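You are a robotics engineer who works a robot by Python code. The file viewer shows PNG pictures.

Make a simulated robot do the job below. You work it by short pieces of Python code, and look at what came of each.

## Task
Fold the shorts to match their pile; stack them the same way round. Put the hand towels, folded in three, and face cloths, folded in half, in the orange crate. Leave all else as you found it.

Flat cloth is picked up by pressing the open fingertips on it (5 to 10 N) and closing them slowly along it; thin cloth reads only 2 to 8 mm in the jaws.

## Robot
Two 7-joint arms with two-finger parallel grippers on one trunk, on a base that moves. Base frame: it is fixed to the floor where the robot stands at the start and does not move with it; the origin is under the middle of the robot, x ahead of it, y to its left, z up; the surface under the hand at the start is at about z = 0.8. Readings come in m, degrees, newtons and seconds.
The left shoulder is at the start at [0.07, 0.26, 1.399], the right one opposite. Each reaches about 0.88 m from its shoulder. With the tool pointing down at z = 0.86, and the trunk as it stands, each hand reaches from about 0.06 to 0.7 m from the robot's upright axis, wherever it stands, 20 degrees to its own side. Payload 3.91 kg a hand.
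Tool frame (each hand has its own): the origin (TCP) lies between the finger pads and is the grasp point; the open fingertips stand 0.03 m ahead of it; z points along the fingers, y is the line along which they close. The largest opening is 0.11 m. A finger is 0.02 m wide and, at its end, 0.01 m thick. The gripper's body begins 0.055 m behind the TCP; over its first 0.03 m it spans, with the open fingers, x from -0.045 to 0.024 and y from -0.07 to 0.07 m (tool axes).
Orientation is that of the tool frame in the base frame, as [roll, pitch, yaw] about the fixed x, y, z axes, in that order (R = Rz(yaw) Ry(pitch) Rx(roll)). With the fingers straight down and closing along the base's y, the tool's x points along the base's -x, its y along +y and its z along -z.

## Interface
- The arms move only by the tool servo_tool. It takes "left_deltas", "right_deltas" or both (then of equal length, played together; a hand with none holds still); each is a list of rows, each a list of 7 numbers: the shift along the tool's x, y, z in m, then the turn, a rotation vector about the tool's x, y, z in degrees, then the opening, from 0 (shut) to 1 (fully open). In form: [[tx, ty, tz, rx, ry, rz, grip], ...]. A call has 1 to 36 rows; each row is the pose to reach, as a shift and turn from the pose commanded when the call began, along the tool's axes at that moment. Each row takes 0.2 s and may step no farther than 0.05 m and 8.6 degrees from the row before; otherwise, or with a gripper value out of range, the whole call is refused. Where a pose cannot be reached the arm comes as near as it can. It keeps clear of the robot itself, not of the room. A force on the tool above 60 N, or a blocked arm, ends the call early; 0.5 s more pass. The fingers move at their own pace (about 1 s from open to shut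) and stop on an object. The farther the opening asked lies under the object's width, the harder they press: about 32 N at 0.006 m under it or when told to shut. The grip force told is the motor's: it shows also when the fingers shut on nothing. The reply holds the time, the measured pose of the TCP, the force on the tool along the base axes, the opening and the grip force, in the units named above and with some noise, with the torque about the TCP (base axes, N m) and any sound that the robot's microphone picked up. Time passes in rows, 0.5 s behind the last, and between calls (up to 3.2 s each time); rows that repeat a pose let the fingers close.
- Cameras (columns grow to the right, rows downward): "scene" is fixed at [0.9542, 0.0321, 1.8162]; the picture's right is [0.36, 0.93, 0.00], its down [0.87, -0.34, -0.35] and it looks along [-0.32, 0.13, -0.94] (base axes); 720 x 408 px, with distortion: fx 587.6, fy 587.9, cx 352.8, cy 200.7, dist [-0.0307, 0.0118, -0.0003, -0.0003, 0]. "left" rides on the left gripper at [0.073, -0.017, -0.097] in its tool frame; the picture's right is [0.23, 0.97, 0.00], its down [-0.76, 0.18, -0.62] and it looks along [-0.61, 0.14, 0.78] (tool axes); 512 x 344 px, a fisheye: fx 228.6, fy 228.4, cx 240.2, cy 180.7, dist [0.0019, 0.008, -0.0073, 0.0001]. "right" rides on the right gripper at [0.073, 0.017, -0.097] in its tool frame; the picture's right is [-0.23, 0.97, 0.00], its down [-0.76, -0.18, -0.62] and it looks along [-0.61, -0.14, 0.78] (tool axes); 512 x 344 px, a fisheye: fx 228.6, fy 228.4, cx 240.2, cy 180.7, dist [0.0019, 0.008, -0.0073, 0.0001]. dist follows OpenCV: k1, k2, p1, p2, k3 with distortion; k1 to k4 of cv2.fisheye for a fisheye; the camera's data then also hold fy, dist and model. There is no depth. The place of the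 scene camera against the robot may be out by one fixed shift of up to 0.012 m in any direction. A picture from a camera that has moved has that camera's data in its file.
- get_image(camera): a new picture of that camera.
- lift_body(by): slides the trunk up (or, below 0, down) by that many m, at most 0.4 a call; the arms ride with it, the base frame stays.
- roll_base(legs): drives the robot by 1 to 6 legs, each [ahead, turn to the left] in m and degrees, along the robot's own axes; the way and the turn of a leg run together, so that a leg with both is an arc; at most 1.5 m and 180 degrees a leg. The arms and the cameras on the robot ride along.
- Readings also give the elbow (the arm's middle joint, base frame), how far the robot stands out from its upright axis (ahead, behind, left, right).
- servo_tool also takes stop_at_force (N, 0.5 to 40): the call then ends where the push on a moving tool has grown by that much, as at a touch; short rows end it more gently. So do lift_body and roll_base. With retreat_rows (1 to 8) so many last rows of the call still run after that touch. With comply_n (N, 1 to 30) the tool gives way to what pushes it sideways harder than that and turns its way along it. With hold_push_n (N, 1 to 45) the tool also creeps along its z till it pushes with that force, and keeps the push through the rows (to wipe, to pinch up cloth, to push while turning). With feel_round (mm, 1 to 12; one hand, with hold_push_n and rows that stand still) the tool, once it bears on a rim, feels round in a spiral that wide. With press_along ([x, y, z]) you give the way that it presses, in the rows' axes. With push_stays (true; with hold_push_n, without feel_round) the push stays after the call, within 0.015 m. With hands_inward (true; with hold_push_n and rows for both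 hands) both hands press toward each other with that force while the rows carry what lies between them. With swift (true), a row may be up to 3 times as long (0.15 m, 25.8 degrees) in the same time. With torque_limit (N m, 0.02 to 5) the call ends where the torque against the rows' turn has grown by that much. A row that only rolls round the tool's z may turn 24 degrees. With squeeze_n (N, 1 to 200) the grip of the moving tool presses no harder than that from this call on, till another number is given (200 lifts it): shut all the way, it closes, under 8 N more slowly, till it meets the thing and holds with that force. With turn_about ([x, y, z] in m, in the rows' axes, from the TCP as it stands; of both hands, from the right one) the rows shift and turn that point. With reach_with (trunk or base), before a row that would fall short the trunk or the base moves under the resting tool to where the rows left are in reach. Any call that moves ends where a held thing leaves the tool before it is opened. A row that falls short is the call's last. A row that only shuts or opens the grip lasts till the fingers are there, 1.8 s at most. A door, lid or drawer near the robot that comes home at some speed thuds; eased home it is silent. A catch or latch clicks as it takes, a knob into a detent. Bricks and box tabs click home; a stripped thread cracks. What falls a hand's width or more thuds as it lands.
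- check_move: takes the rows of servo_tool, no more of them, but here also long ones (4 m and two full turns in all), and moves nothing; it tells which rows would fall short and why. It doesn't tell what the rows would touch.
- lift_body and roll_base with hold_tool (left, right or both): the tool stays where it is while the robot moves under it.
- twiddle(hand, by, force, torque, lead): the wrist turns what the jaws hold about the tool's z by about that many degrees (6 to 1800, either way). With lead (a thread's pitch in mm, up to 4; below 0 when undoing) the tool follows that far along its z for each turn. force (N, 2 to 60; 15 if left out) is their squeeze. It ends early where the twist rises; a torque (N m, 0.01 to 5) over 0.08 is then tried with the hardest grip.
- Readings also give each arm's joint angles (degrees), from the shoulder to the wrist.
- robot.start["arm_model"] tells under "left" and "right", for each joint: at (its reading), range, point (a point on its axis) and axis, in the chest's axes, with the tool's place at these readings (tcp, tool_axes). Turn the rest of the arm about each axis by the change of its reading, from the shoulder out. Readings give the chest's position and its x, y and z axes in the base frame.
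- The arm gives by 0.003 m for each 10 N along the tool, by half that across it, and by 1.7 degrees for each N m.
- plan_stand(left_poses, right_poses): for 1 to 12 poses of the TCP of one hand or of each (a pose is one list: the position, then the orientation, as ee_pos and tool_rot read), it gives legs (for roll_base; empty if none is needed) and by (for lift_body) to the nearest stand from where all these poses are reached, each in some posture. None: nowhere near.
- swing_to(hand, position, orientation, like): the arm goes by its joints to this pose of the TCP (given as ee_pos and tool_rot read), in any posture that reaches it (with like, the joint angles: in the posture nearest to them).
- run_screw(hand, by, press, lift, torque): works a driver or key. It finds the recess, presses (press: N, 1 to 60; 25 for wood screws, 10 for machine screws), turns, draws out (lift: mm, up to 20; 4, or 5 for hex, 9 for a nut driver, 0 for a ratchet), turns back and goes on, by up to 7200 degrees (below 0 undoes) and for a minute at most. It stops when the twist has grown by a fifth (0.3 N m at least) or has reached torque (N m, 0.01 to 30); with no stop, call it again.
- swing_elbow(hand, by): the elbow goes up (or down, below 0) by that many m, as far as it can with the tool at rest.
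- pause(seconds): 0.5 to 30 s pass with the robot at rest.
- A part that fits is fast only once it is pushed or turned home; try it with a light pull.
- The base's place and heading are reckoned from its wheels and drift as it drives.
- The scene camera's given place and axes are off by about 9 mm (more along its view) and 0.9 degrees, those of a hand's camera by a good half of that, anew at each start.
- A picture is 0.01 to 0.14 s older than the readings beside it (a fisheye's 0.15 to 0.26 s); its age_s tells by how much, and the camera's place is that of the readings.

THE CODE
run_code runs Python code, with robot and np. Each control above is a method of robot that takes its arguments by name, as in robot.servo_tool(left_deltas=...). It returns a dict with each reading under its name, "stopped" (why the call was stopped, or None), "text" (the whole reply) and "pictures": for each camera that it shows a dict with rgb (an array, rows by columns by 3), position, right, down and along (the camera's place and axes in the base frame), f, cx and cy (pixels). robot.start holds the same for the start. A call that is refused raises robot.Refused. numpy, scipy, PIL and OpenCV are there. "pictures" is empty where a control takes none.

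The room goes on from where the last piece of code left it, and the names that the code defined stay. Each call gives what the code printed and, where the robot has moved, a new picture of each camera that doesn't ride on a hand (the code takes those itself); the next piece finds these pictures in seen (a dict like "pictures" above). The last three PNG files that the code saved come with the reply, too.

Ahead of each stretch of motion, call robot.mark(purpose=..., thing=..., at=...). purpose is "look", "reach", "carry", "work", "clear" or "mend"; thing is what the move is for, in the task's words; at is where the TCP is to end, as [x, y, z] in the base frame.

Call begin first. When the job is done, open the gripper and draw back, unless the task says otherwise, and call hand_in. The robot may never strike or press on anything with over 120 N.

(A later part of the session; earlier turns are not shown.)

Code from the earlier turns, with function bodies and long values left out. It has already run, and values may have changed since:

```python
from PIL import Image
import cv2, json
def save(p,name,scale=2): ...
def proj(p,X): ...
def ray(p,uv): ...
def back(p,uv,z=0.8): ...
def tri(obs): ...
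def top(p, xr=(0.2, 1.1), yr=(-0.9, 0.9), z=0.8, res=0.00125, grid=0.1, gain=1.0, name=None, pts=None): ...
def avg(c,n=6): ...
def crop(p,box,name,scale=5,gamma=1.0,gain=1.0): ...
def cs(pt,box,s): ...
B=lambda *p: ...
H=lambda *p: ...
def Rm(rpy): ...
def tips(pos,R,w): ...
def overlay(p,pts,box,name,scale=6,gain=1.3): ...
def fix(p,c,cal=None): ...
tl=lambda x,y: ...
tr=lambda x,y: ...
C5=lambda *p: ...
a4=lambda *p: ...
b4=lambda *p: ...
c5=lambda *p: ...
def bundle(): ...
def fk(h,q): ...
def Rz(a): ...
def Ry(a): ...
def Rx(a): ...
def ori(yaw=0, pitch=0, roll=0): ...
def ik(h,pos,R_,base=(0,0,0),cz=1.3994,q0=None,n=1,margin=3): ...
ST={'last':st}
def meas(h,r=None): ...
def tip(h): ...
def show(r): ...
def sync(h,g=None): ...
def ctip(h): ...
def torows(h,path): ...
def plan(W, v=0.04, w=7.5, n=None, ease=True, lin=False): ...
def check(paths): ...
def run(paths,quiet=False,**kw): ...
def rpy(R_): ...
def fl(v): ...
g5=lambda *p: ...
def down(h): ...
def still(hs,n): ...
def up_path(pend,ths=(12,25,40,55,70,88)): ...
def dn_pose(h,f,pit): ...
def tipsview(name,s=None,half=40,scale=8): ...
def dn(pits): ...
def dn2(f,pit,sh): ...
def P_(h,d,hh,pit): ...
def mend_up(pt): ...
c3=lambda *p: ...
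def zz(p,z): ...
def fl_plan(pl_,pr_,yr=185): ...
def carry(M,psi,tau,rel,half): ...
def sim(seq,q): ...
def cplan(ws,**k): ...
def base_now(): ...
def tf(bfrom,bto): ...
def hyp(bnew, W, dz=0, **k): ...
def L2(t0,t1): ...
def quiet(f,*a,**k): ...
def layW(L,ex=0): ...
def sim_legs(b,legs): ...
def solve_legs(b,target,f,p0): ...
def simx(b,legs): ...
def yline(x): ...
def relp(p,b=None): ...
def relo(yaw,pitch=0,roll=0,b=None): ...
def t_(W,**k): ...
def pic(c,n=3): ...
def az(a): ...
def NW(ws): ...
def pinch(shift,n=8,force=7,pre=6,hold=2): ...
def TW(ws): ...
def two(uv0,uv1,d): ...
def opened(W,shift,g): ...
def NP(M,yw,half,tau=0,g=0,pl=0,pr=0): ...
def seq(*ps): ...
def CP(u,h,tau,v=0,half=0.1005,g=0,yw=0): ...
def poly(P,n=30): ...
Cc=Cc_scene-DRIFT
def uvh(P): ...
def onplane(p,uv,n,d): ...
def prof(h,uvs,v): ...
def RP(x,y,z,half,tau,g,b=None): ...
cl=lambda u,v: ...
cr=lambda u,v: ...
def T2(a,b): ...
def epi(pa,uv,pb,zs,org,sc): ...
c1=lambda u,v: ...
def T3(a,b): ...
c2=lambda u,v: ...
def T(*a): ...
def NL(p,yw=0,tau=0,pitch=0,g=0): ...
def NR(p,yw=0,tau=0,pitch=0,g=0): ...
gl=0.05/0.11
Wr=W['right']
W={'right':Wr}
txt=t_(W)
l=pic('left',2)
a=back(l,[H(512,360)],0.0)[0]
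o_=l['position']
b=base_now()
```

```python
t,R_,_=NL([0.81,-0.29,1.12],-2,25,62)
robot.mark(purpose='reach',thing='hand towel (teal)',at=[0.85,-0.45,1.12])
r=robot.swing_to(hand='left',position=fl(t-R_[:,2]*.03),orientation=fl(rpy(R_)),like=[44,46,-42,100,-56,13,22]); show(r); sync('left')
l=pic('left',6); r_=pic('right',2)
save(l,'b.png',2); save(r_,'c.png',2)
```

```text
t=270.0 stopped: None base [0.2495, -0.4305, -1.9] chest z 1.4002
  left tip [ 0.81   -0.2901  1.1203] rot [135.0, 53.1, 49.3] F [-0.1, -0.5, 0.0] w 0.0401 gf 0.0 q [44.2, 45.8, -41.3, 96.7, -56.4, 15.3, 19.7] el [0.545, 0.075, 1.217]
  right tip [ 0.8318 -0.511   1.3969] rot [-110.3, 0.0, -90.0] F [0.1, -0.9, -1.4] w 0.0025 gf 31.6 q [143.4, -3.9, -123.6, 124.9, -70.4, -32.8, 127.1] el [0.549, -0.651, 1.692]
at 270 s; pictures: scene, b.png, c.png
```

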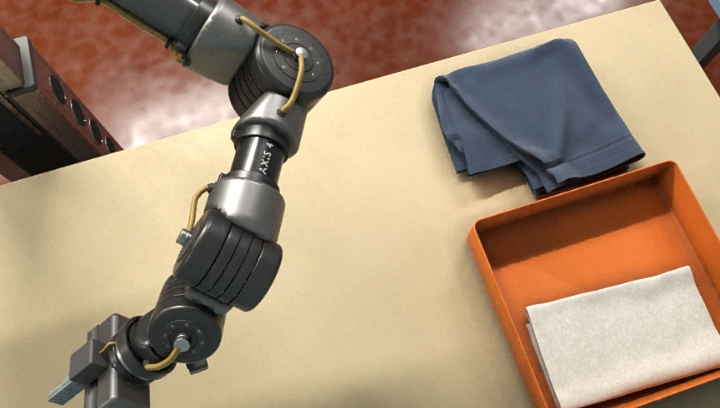

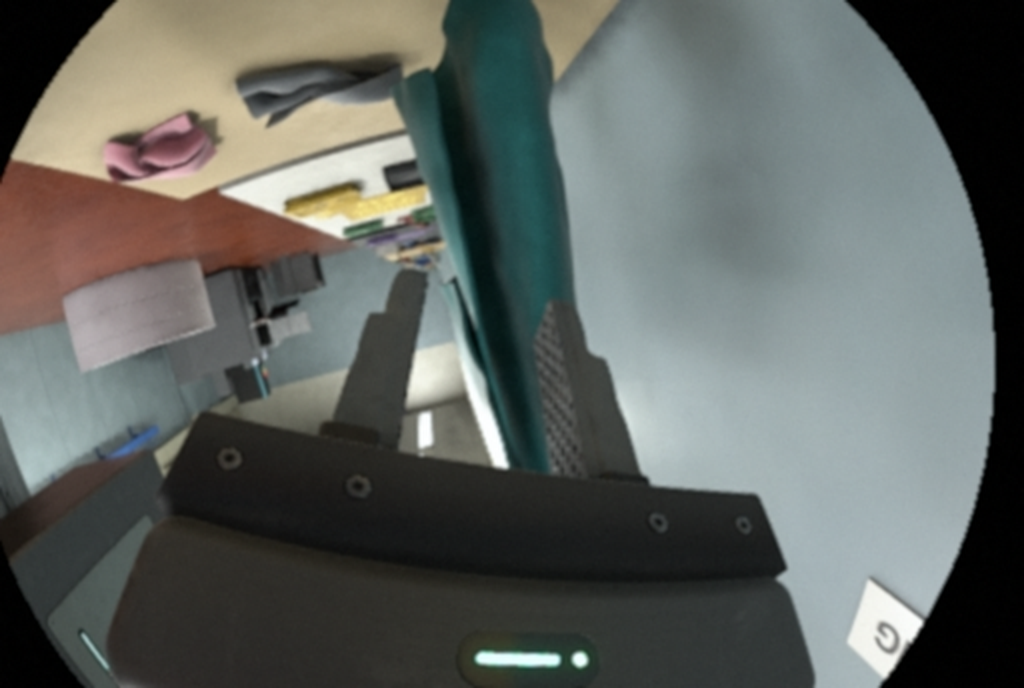

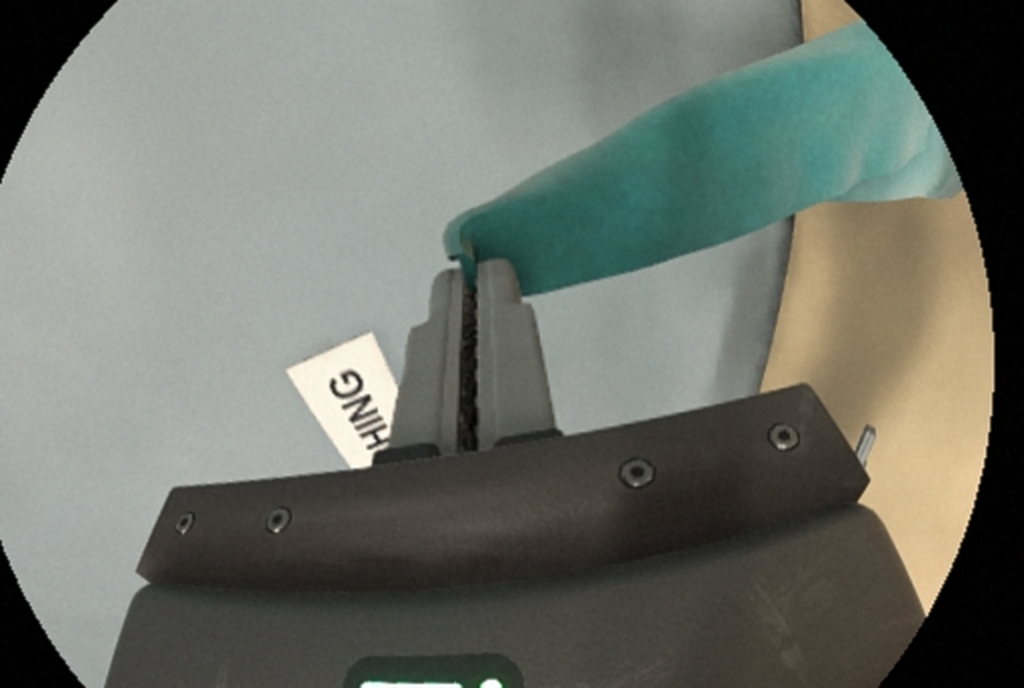

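```python
def side(p,O,ex,ur,zr,res=0.001,gain=1.3,gamma=0.75,grid=0.05,name=None):
    # upright view on the vertical plane through O along ex
    us=np.arange(ur[0],ur[1],res); zs=np.arange(zr[1],zr[0],-res); U,Z=np.meshgrid(us,zs)
    P=np.array([O[0],O[1],0])+U[...,None]*np.array([ex[0],ex[1],0]); P[...,2]=Z
    uv=proj(p,P).astype(np.float32); im=cv2.remap(p['rgb'],uv[...,0],uv[...,1],cv2.INTER_CUBIC)
    im=np.clip(255*(np.clip(im,0,255)/255.)**gamma*gain,0,255).astype(np.uint8); ov=im.copy()
    for z in np.arange(np.ceil(zr[0]/grid)*grid,zr[1],grid):
        k=int(round((zr[1]-z)/res)); cv2.line(ov,(0,k),(im.shape[1],k),(255,255,0),1)
        for q in(im,ov): cv2.putText(q,'%.2f'%z,(2,k-2),0,0.45,(255,0,0),1)
    for u in np.arange(np.ceil(ur[0]/grid)*grid,ur[1],grid):
        k=int(round((u-ur[0])/res)); cv2.line(ov,(k,0),(k,im.shape[0]),(255,255,0),1)
        for q in(im,ov): cv2.putText(q,'%.2f'%u,(k+2,12),0,0.45,(255,0,0),1)
    im=cv2.addWeighted(im,0.8,ov,0.2,0)
    if name: Image.fromarray(im).save(name)
    return im
l=pic('left',16); r_=pic('right',8); LL0=l
print(l['position'],r_['position'])
a=side(l,(0,-0.51),(1,0),(0.68,1.02),(0.8,1.42),0.0007); b=side(r_,(0.86,0),(0,-1),(0.34,0.68),(0.8,1.42),0.0007)
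Image.fromarray(np.hstack([a,b])).save('a.png')
im=Image.fromarray(np.clip(255*(l['rgb'][0:250,180:310]/255.)**0.65*1.3,0,255).astype(np.uint8)[::-1,::-1]); im.resize((130*5,250*5),Image.BICUBIC).save('b.png')
```

```text
[ 0.79881895 -0.13625204  1.10475773] [ 0.70887896 -0.58086133  1.42313968]
at 270 s; pictures: a.png, b.png
```

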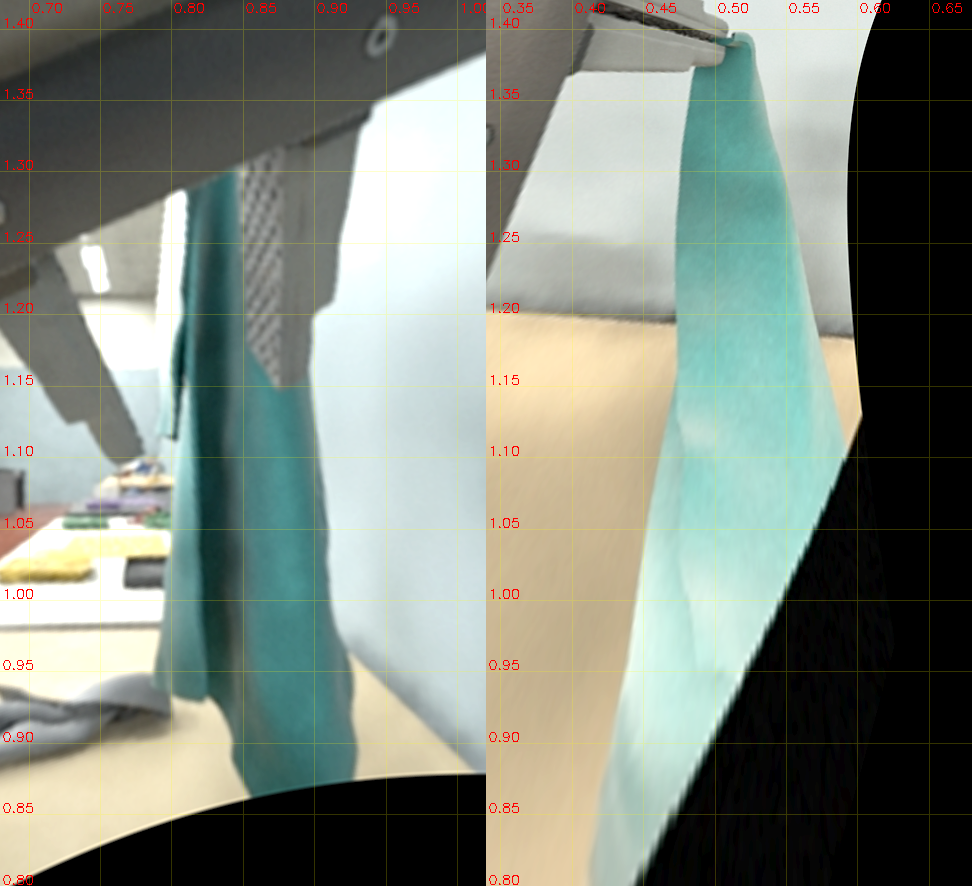

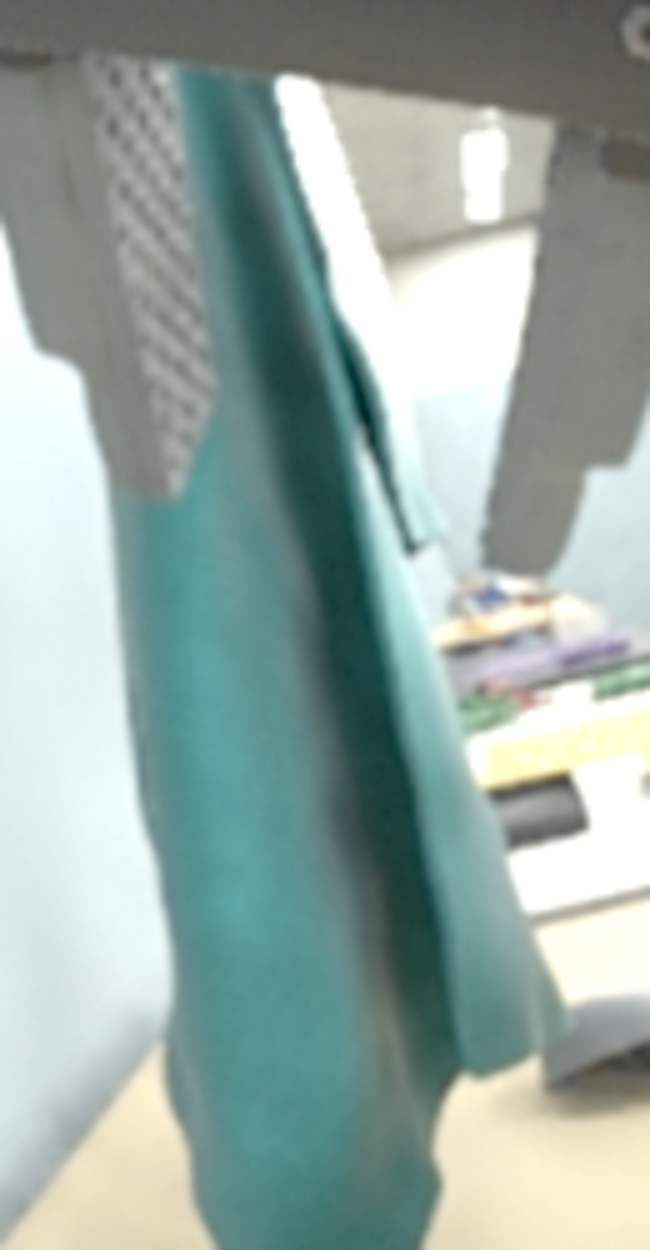

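```python
im=r_['rgb'][0:130,370:490].astype(float); 
from scipy.ndimage import gaussian_filter
hp=im-gaussian_filter(im,(6,6,0)); Image.fromarray(np.clip(im*0.9+hp*3,0,255).astype(np.uint8)).resize((120*8,130*8),Image.BICUBIC).save('a.png')
crop(l,(205,115,265,235),'b.png',8,0.7,1.2)
pl=H(455,279)
P=np.array([onplane(l,pl,np.array([0,1.,0]),y-Cc[1]) for y in(-0.44,-0.46,-0.48,-0.50,-0.52)]); print(np.c_[P,(proj(r_,P)-[370,0]+0.5)*8].round(3))
```

```text
[[   0.801   -0.44     1.112  705.57  1061.981]
 [   0.802   -0.46     1.112  728.526  954.869]
 [   0.802   -0.48     1.113  748.814  842.086]
 [   0.802   -0.5      1.113  765.736  724.03 ]
 [   0.802   -0.52     1.114  778.561  601.306]]
at 270 s; pictures: a.png, b.png
```

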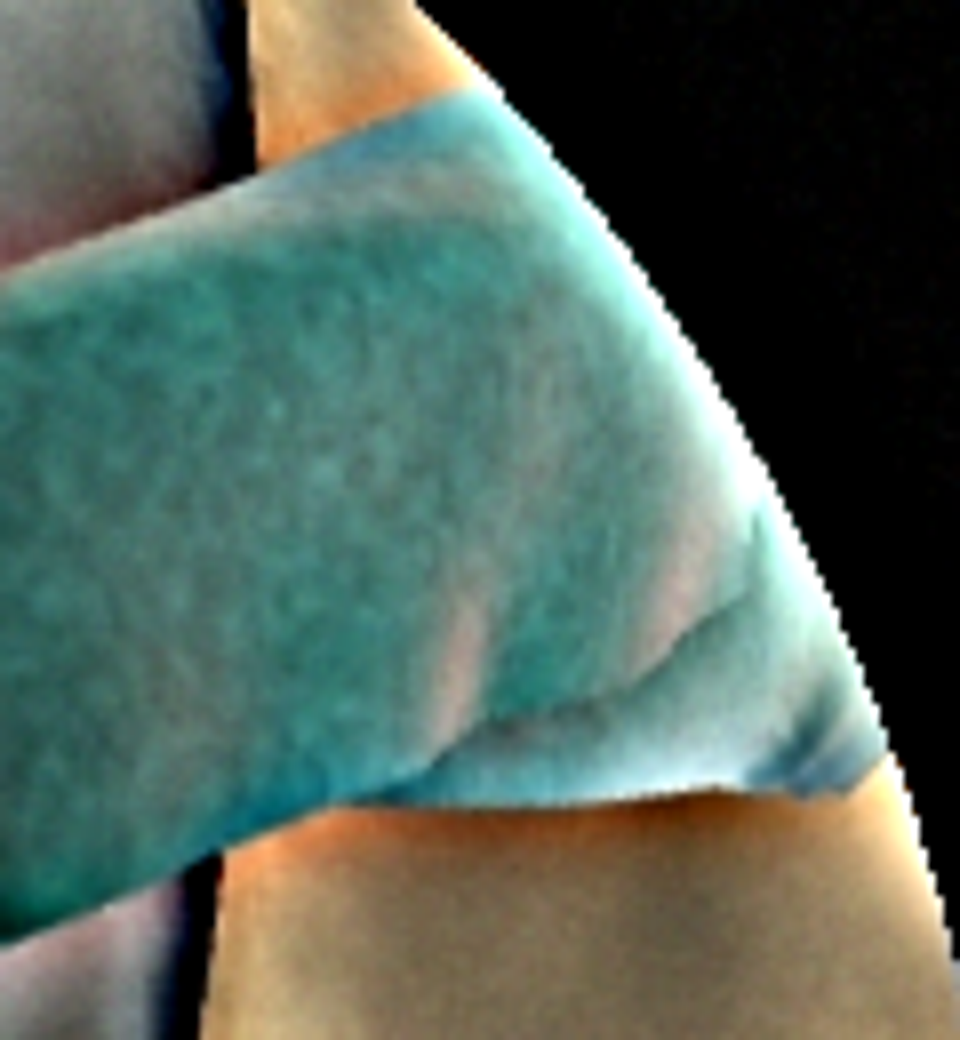

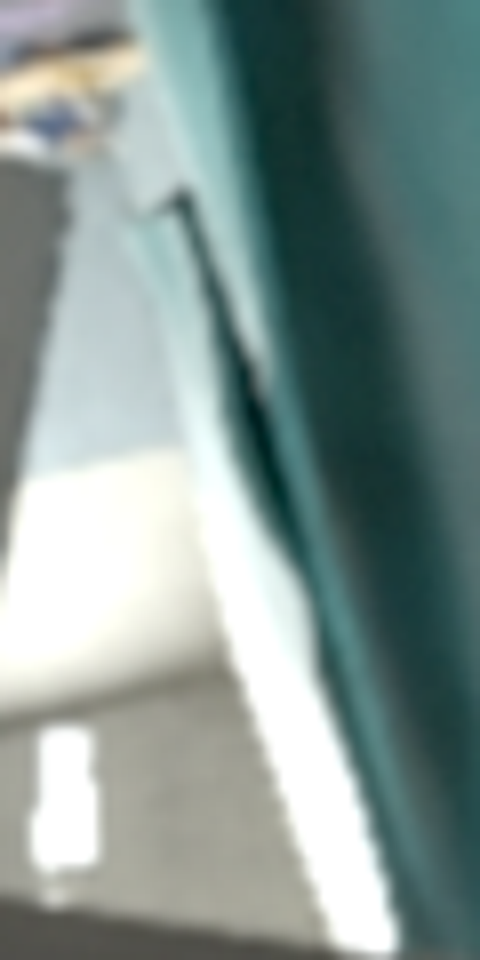

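```python
gl=0.045/0.11
W={'left':[NL([0.778,-0.45,1.125],-2,10,70,gl)]}
txt=t_({'left':W['left']+[NL([0.80,-0.545,1.125],-2,10,70,gl)]}); print(txt)
if txt.startswith('every'):
    r=run(plan(W,v=0.03))
    l=pic('left',10); r_=pic('right',4); LL1=l
    Image.fromarray(np.clip(255*(l['rgb']/255.)**0.7*1.2,0,255).astype(np.uint8)[::-1,::-1]).resize((1024,688),Image.BICUBIC).save('a.png')
    crop(l,(170,40,310,235),'b.png',5,0.7,1.2); save(r_,'c.png',2); print(l['position'])
```

```text
every row is in reach
t=272.2 stopped: None base [0.2495, -0.4305, -1.9] chest z 1.4002
  left tip [ 0.7782 -0.4501  1.1245] rot [152.9, 67.7, 62.8] F [-0.4, 0.0, 0.0] w 0.0431 gf 0.0 q [44.9, 27.8, -44.5, 96.1, -56.2, 7.6, 36.2] el [0.59, -0.025, 1.172]
  right tip [ 0.8318 -0.5114  1.3969] rot [-110.3, 0.0, -90.0] F [0.1, -0.7, -1.3] w 0.0025 gf 32.0 q [143.4, -3.9, -123.6, 124.9, -70.4, -32.8, 127.1] el [0.549, -0.651, 1.692]
  > left joints allow a turn about the tool's z of: [220.0, -140.0]
[ 0.76608358 -0.29936234  1.09310861]
at 272 s; pictures: scene, a.png, b.png, c.png
```

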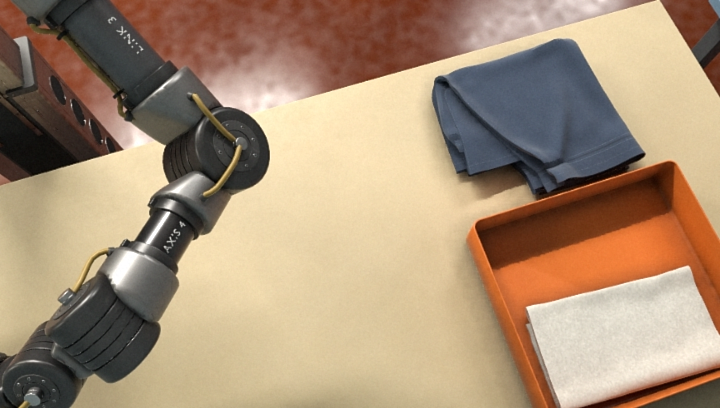

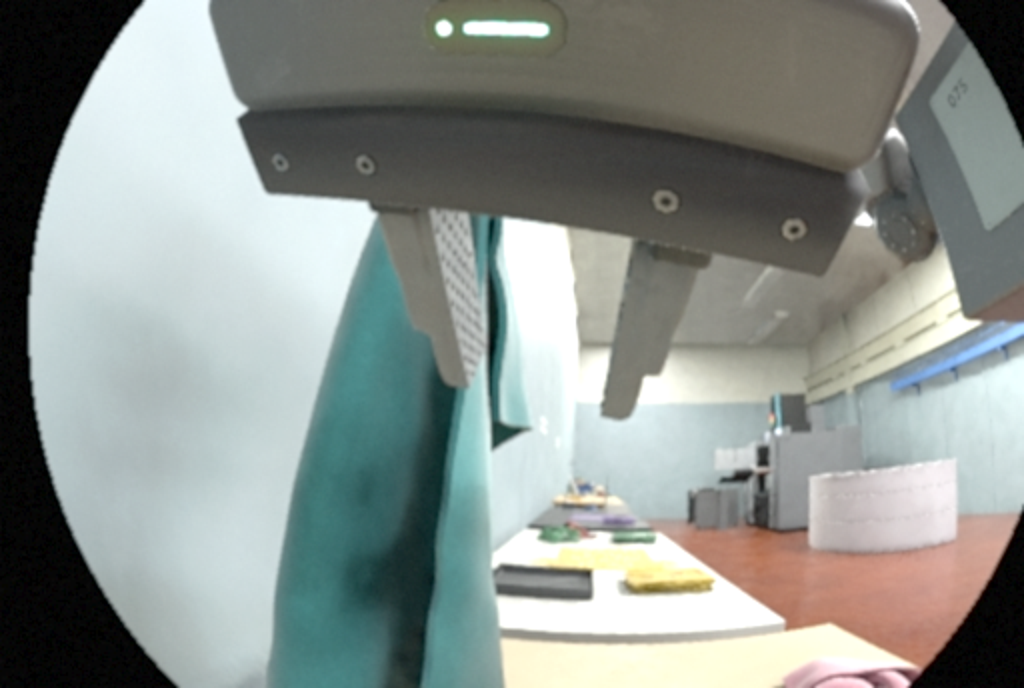

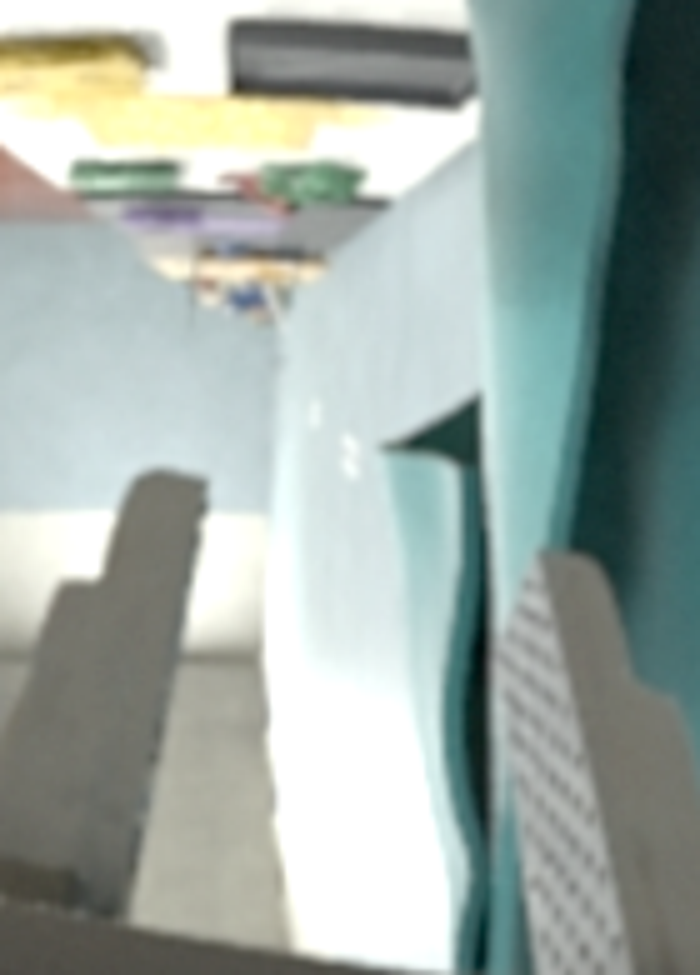

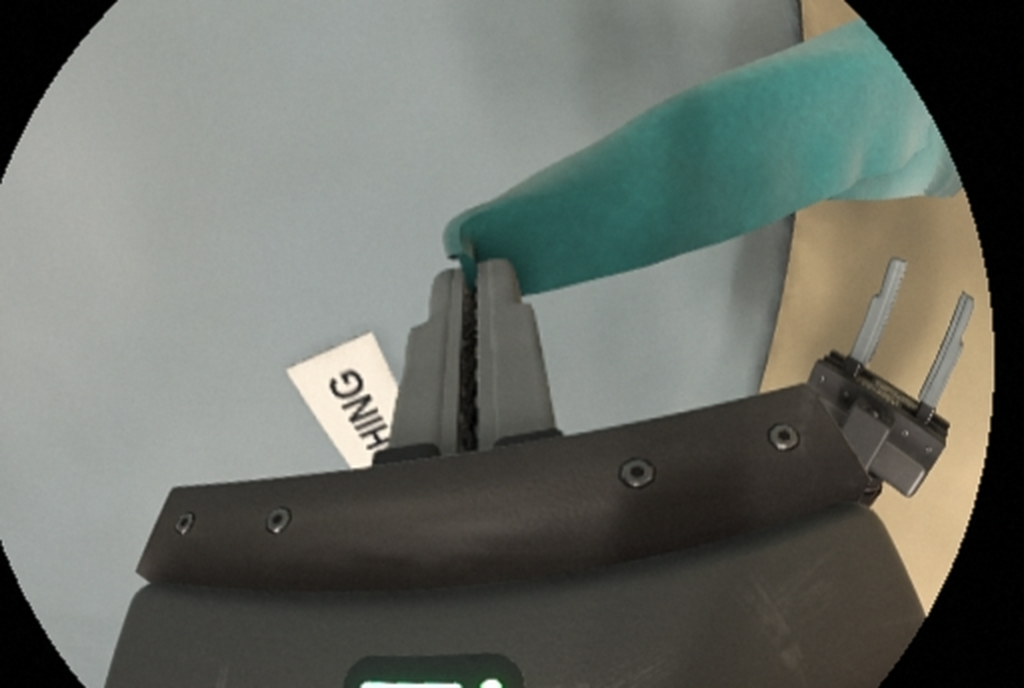

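```python
k0=lambda u,v: cs((u,v),(205,115),8); k1=lambda u,v: cs((u,v),(170,40),5); kr=lambda u,v: cs((u,v),(370,0),8)
print('corner',T((LL0,k0(182,195)),(LL1,k1(468,463))))
print('outer',T((LL0,k0(133,218)),(LL1,k1(385,447))))
for uv in[(468,463),(385,447),(452,700),(575,520),(610,200)]:
    P=np.array([onplane(LL1,k1(*uv),np.array([0,1.,0]),y-Cc[1]) for y in(-0.47,-0.49,-0.51,-0.53,-0.55,-0.58)]); print(uv); print(np.c_[P,(proj(r_,P)-[370,0]+0.5)*8,(proj(LL0,P)-[205,115]+0.5)*8].round(3))
```

```text
corner (array([ 0.8011, -0.5209,  1.1152]), [[-0.5, 1.4], [1.5, -2.1]])
outer (array([ 0.7889, -0.5755,  1.1186]), [[-0.4, 1.1], [1.2, -1.4]])
(468, 463)
[[  0.792  -0.47    1.112 787.404 923.861 129.296 207.288]
 [  0.795  -0.49    1.114 790.151 802.365 148.861 211.918]
 [  0.798  -0.51    1.116 788.057 675.495 166.327 216.07 ]
 [  0.801  -0.53    1.118 780.401 544.02  182.011 219.814]
 [  0.804  -0.55    1.121 766.513 408.955 196.171 223.207]
 [  0.809  -0.58    1.124 732.803 202.418 215.002 227.738]]
(385, 447)
[[  0.779  -0.47    1.11  853.364 954.722  59.419 214.489]
 [  0.781  -0.49    1.112 866.792 835.7    75.181 219.426]
 [  0.783  -0.51    1.114 875.852 710.707  89.26  223.848]
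 [  0.784  -0.53    1.116 879.677 580.409 101.911 227.829]
 [  0.786  -0.55    1.118 877.412 445.741 113.339 231.434]
 [  0.788  -0.58    1.121 860.886 238.26  128.549 236.241]]
(452, 700)
[[  0.792  -0.47    1.149 712.235 979.136 178.816 406.061]
 [  0.795  -0.49    1.156 705.399 852.912 200.768 421.194]
 [  0.798  -0.51    1.163 692.609 716.757 220.313 434.675]
 [  0.801  -0.53    1.169 672.492 570.913 237.821 446.754]
 [  0.804  -0.55    1.176 643.584 416.12  253.59  457.638]
 [  0.809  -0.58    1.186 580.59  170.324 274.505 472.08 ]]
(575, 520)
[[  0.809  -0.47    1.12  686.268 890.871 231.883 226.55 ]
 [  0.814  -0.49    1.123 673.031 766.19  256.889 232.344]
 [  0.819  -0.51    1.126 654.215 636.676 279.175 237.539]
 [  0.825  -0.53    1.129 629.248 503.246 299.157 242.222]
 [  0.83   -0.55    1.132 597.67  367.055 317.169 246.464]
 [  0.837  -0.58    1.137 537.29  160.629 341.082 252.126]]
(610, 200)
[[  0.811  -0.47    1.07  766.789 830.581 178.964 -39.545]
 [  0.816  -0.49    1.067 763.252 713.389 201.333 -48.013]
 [  0.822  -0.51    1.065 755.313 595.61  221.297 -55.513]
 [  0.827  -0.53    1.062 742.881 478.101 239.219 -62.201]
 [  0.832  -0.55    1.059 725.966 361.727 255.394 -68.2  ]
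 [  0.84   -0.58    1.055 692.45  191.127 276.897 -76.12 ]]
at 272 s; pictures: none, as the robot has not moved
```

```python
W={'left':[NL([0.768,-0.485,1.129],-2,8,70,gl),NL([0.775,-0.508,1.131],-2,6,70,gl),NL([0.799,-0.513,1.131],-2,5,70,gl)]}
txt=t_(W,v=0.015); print(txt)
if txt.startswith('every'):
    r=run(plan(W,v=0.015))
    l=pic('left',4); r_=pic('right',4); LL2=l
    Image.fromarray(np.clip(255*(l['rgb']/255.)**0.7*1.2,0,255).astype(np.uint8)[::-1,::-1]).resize((1024,688),Image.BICUBIC).save('a.png')
    crop(l,(170,40,310,235),'b.png',5,0.7,1.2); crop(r_,(370,0,490,160),'c.png',6,1.0,1.0); print(l['position'])
```

```text
every row is in reach
t=274.1 stopped: None base [0.2495, -0.4305, -1.9] chest z 1.4002
  left tip [ 0.7996 -0.5133  1.1305] rot [166.1, 69.4, 75.0] F [0.0, -0.4, 0.1] w 0.0431 gf 0.1 q [50.2, 18.5, -47.4, 85.8, -57.1, 6.4, 39.0] el [0.624, -0.085, 1.1821]
  right tip [ 0.832  -0.5114  1.3968] rot [-110.3, 0.0, -90.0] F [0.2, -0.9, -1.2] w 0.0025 gf 32.3 q [143.4, -3.9, -123.7, 124.9, -70.4, -32.8, 127.1] el [0.549, -0.651, 1.692]
  > left joints allow a turn about the tool's z of: [260.0, -140.0]
[ 0.78495442 -0.36244274  1.10081208]
at 274 s; pictures: scene, a.png, b.png, c.png
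```

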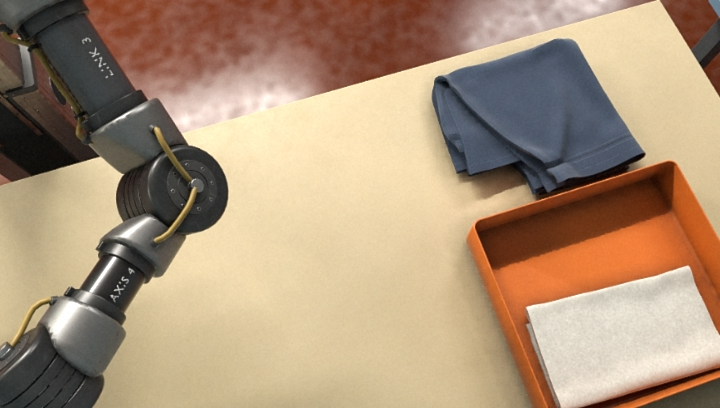

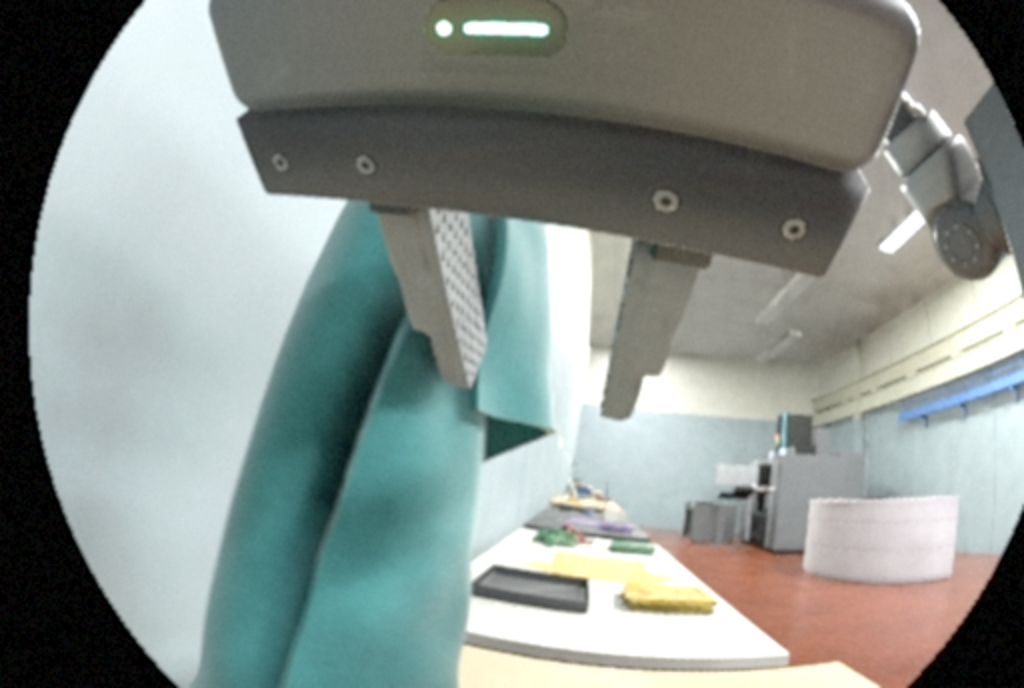

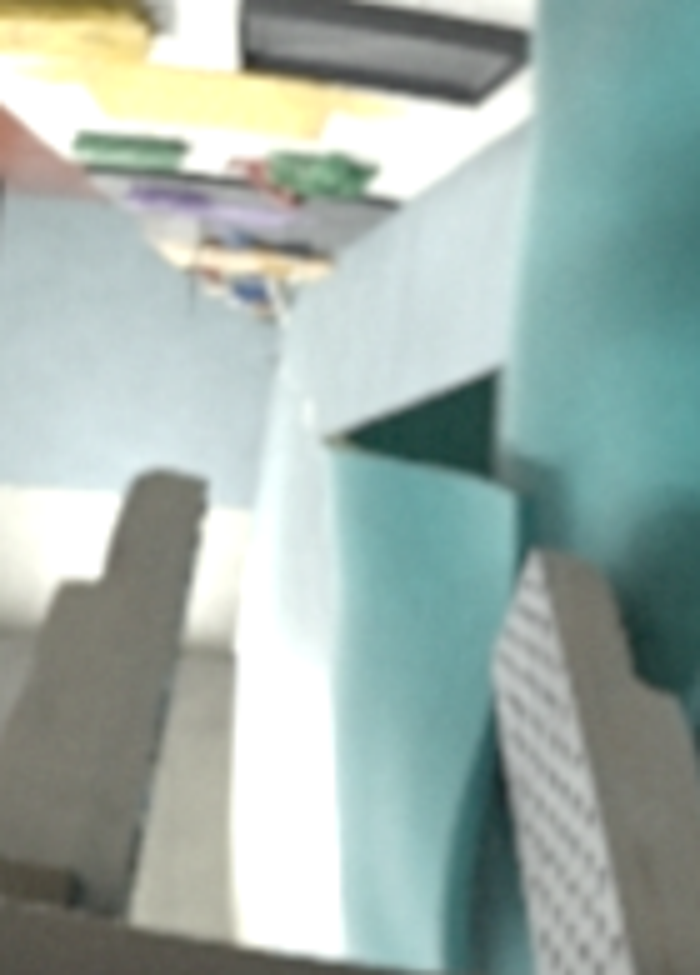

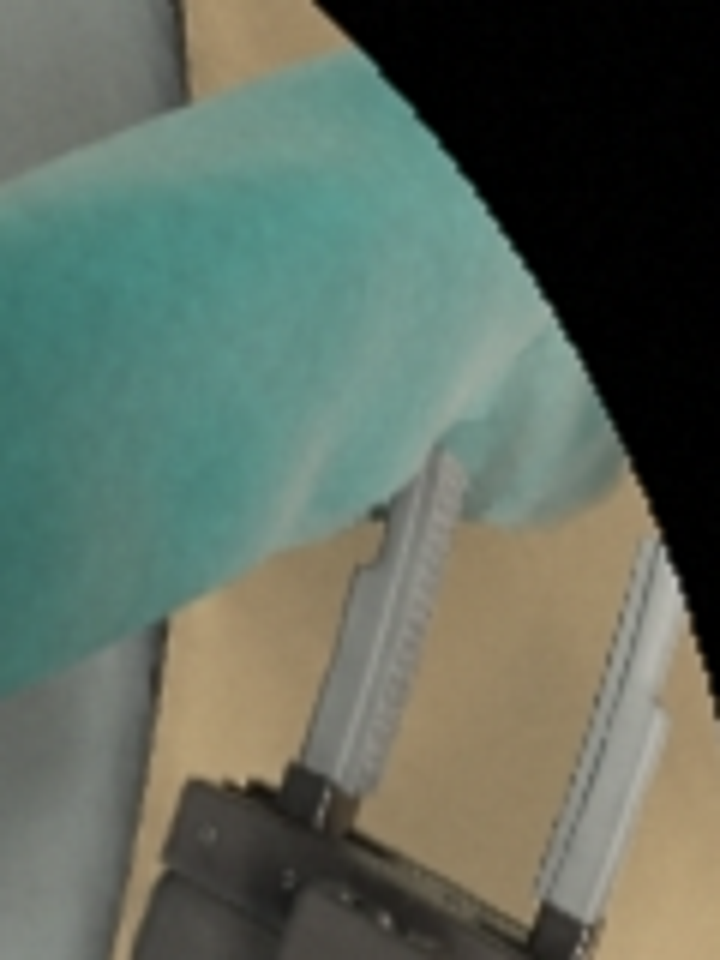

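```python
P=np.array([onplane(LL2,k1(517,492),np.array([0,1.,0]),y-Cc[1]) for y in(-0.51,-0.52,-0.53,-0.54,-0.55)]); print(np.c_[P,(proj(r_,P)-[370,0]+0.5)*6].round(4))
P=np.array([onplane(LL2,k1(328,438),np.array([0,1.,0]),y-Cc[1]) for y in(-0.56,-0.58,-0.60)]); print(P.round(4))
p,R_=meas('left'); TT=tips(p,R_,ST['last']['left_grip_width']); print(np.c_[TT,(proj(r_,TT)-[370,0]+0.5)*6,(proj(LL2,TT)-[170,40]+0.5)*5].round(4))
r_=pic('right',16); im=r_['rgb'][20:120,400:490].astype(float); hp=im-gaussian_filter(im,(5,5,0)); Image.fromarray(np.clip(im*0.9+hp*3,0,255).astype(np.uint8)).resize((90*12,100*12),Image.BICUBIC).save('a.png')
```

```text
[[  0.8153  -0.51     1.1174 520.2274 477.7343]
 [  0.8174  -0.52     1.1185 514.5225 429.1525]
 [  0.8194  -0.53     1.1196 507.7153 379.9663]
 [  0.8215  -0.54     1.1207 499.7636 330.2806]
 [  0.8236  -0.55     1.1219 490.6312 280.2093]]
[[ 0.7915 -0.56    1.1182]
 [ 0.7921 -0.58    1.1199]
 [ 0.7928 -0.6     1.1217]]
[[  0.7772  -0.516    1.138  655.0312 528.0003 214.0917 597.4828]
 [  0.7673  -0.5156   1.1371 699.5461 549.623  143.0959 583.965 ]
 [  0.7791  -0.5092   1.1193 664.3244 545.2781 239.8896 470.9384]
 [  0.7691  -0.5088   1.1184 705.924  565.9015 163.7145 456.1802]
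 [  0.8202  -0.5174   1.1416 464.1658 447.666  512.3129 656.6257]
 [  0.8301  -0.5178   1.1425 420.8834 431.9028 577.0007 669.9595]
 [  0.822   -0.5106   1.1229 485.4229 467.6387 557.8738 539.5238]
 [  0.8319  -0.511    1.1238 444.6605 452.1632 626.0375 555.7073]]
at 277 s; pictures: a.png
```

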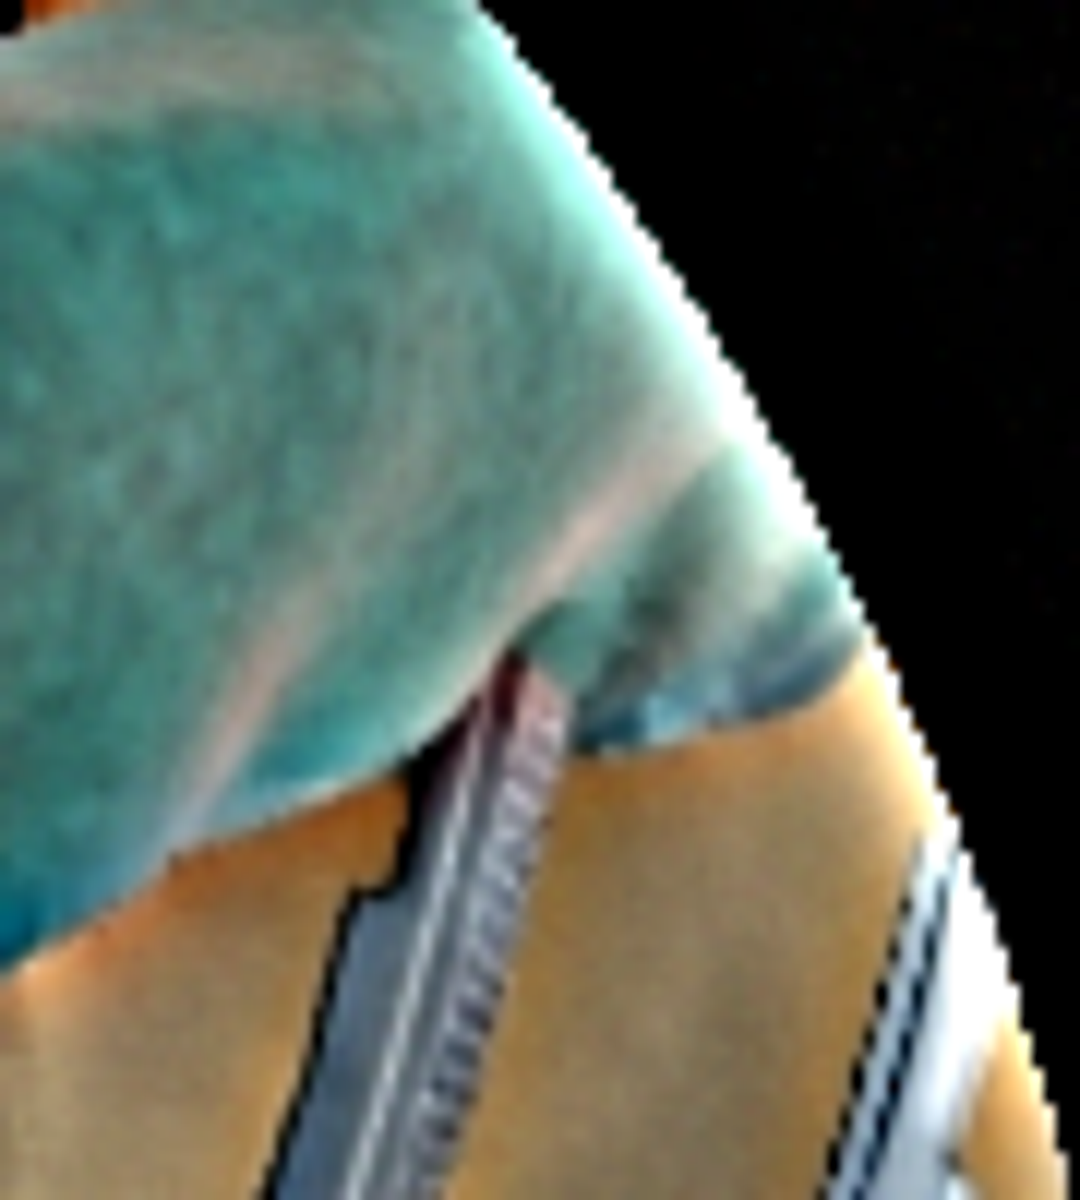

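```python
W={'left':[NL([0.816,-0.516,1.133],-16,5,72,gl)]}
txt=t_(W,v=0.012); print(txt)
def lview(names=('a.png','b.png','c.png')):
    global l,r_
    l=pic('left',4); r_=pic('right',4)
    Image.fromarray(np.clip(255*(l['rgb']/255.)**0.7*1.2,0,255).astype(np.uint8)[::-1,::-1]).resize((1024,688),Image.BICUBIC).save('a.png')
    crop(l,(170,40,310,235),'b.png',5,0.7,1.2); crop(r_,(370,0,490,160),'c.png',6,1.0,1.0)
if txt.startswith('every'):
    r=run(plan(W,v=0.012,w=5,ease=False)); lview()
```

```text
every row is in reach
t=277.9 stopped: None base [0.2495, -0.4305, -1.9] chest z 1.4002
  left tip [ 0.8163 -0.5155  1.133 ] rot [164.3, 71.6, 59.1] F [-0.2, -0.4, 0.4] w 0.0431 gf 0.0 q [62.6, 12.6, -56.9, 60.0, -65.8, 29.2, 22.2] el [0.668, -0.129, 1.243]
  right tip [ 0.8316 -0.5109  1.3971] rot [-110.3, 0.0, -90.0] F [0.1, -0.5, -1.0] w 0.0025 gf 32.2 q [143.4, -3.9, -123.7, 124.9, -70.4, -32.8, 127.1] el [0.549, -0.651, 1.692]
  > left joints allow a turn about the tool's z of: [260.0, -160.0]
at 278 s; pictures: scene, a.png, b.png, c.png
```

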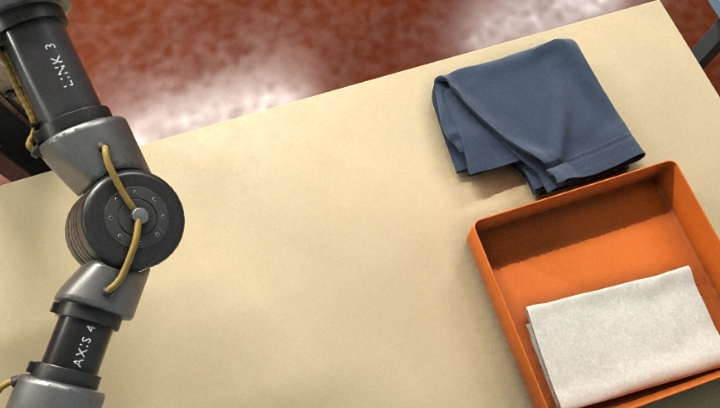

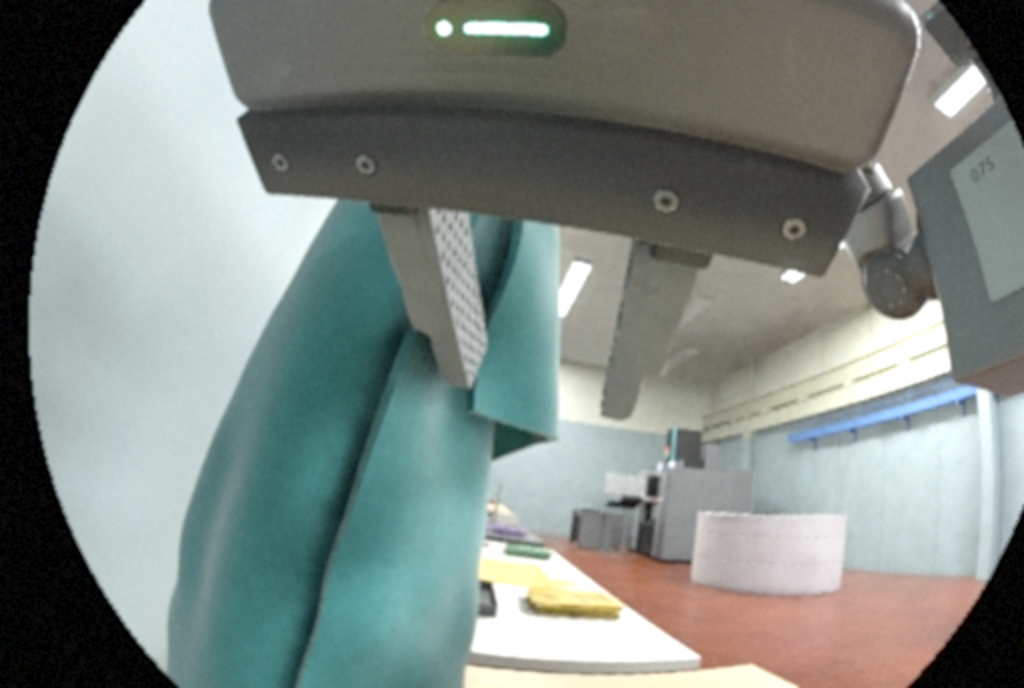

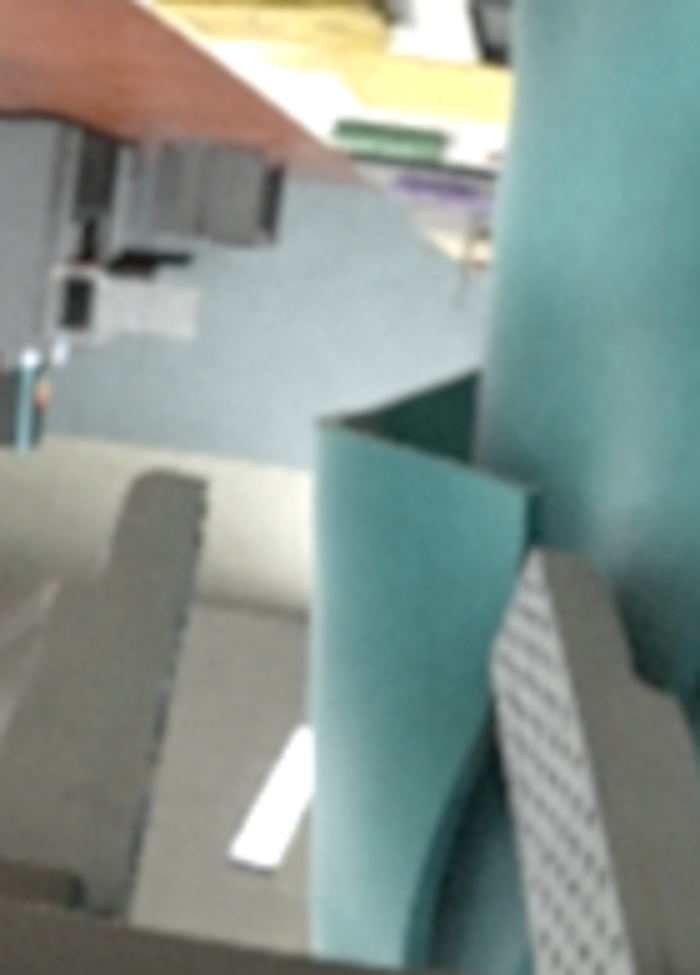

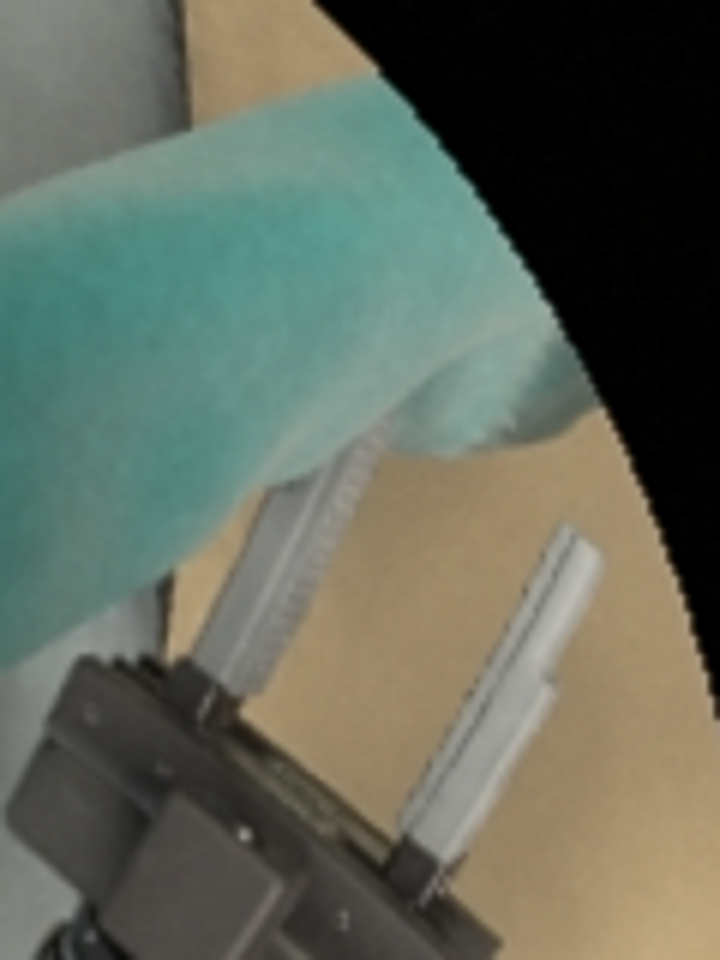

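```python
edgeR=np.array([(540,325),(505,330),(430,375),(385,412),(310,470),(260,488),(220,540),(170,575),(0,668)],float)+[20,3]
def dpoly(q,E):
    best=1e9
    for a,b in zip(E[:-1],E[1:]):
        t=np.clip((q-a)@(b-a)/((b-a)@(b-a)),0,1); best=min(best,np.linalg.norm(a+t*(b-a)-q))
    return best
p,R_=meas('left')
for uv in[(535,490),(520,590),(495,700),(465,790),(440,880),(432,960)]:
    ys=np.arange(-0.47,-0.58,-0.001); P=np.array([onplane(l,k1(uv[0]+17,uv[1]-5),np.array([0,1.,0]),y-Cc[1]) for y in ys]); q=(proj(r_,P)-[370,0]+0.5)*6
    d_=[dpoly(x,edgeR) for x in q]; i=int(np.argmin(d_)); print(uv,P[i].round(4),'tool',(R_.T@(P[i]-tip('left'))).round(4),round(d_[i],1))
print(R_.round(2))
```

```text
(535, 490) [ 0.8363 -0.524   1.1189] tool [0.0143 0.0203 0.0074] 0.4
(520, 590) [ 0.8368 -0.52    1.1323] tool [ 0.0028  0.0208 -0.0005] 0.9
(495, 700) [ 0.8363 -0.517   1.1475] tool [-0.011   0.0208 -0.0078] 0.5
(465, 790) [ 0.8347 -0.516   1.1612] tool [-0.024   0.0202 -0.0125] 1.5
(440, 880) [ 0.8338 -0.513   1.1746] tool [-0.036   0.0197 -0.0191] 1.4
(432, 960) [ 0.8351 -0.512   1.1875] tool [-0.0478  0.0217 -0.0242] 2.3
[[ 0.16  0.96 -0.24]
 [ 0.27 -0.27 -0.92]
 [-0.95  0.09 -0.3 ]]
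at 278 s; pictures: none, as the robot has not moved
```

```python
W={'left':[NL([0.822,-0.503,1.150],-16,5,74,gl),NL([0.829,-0.503,1.170],-16,5,76,gl),NL([0.826,-0.535,1.166],-16,5,76,gl)]}
txt=t_(W,v=0.015); print(txt)
if txt.startswith('every'):
    r=run(plan(W,v=0.014,ease=False)); lview()
```

```text
every row is in reach
t=282.1 stopped: None base [0.2495, -0.4305, -1.9] chest z 1.4002
  left tip [ 0.8269 -0.5345  1.1652] rot [159.9, 75.0, 54.7] F [0.1, 0.1, 0.3] w 0.0431 gf 0.1 q [65.1, 9.8, -56.3, 56.1, -65.5, 32.5, 22.6] el [0.677, -0.1471, 1.257]
  right tip [ 0.8318 -0.511   1.3969] rot [-110.3, 0.0, -90.0] F [0.2, -0.8, -0.9] w 0.0025 gf 32.2 q [143.3, -3.9, -123.7, 124.9, -70.4, -32.8, 127.1] el [0.549, -0.651, 1.692]
  > left joints allow a turn about the tool's z of: [270.0, -160.0]
at 282 s; pictures: scene, a.png, b.png, c.png
```

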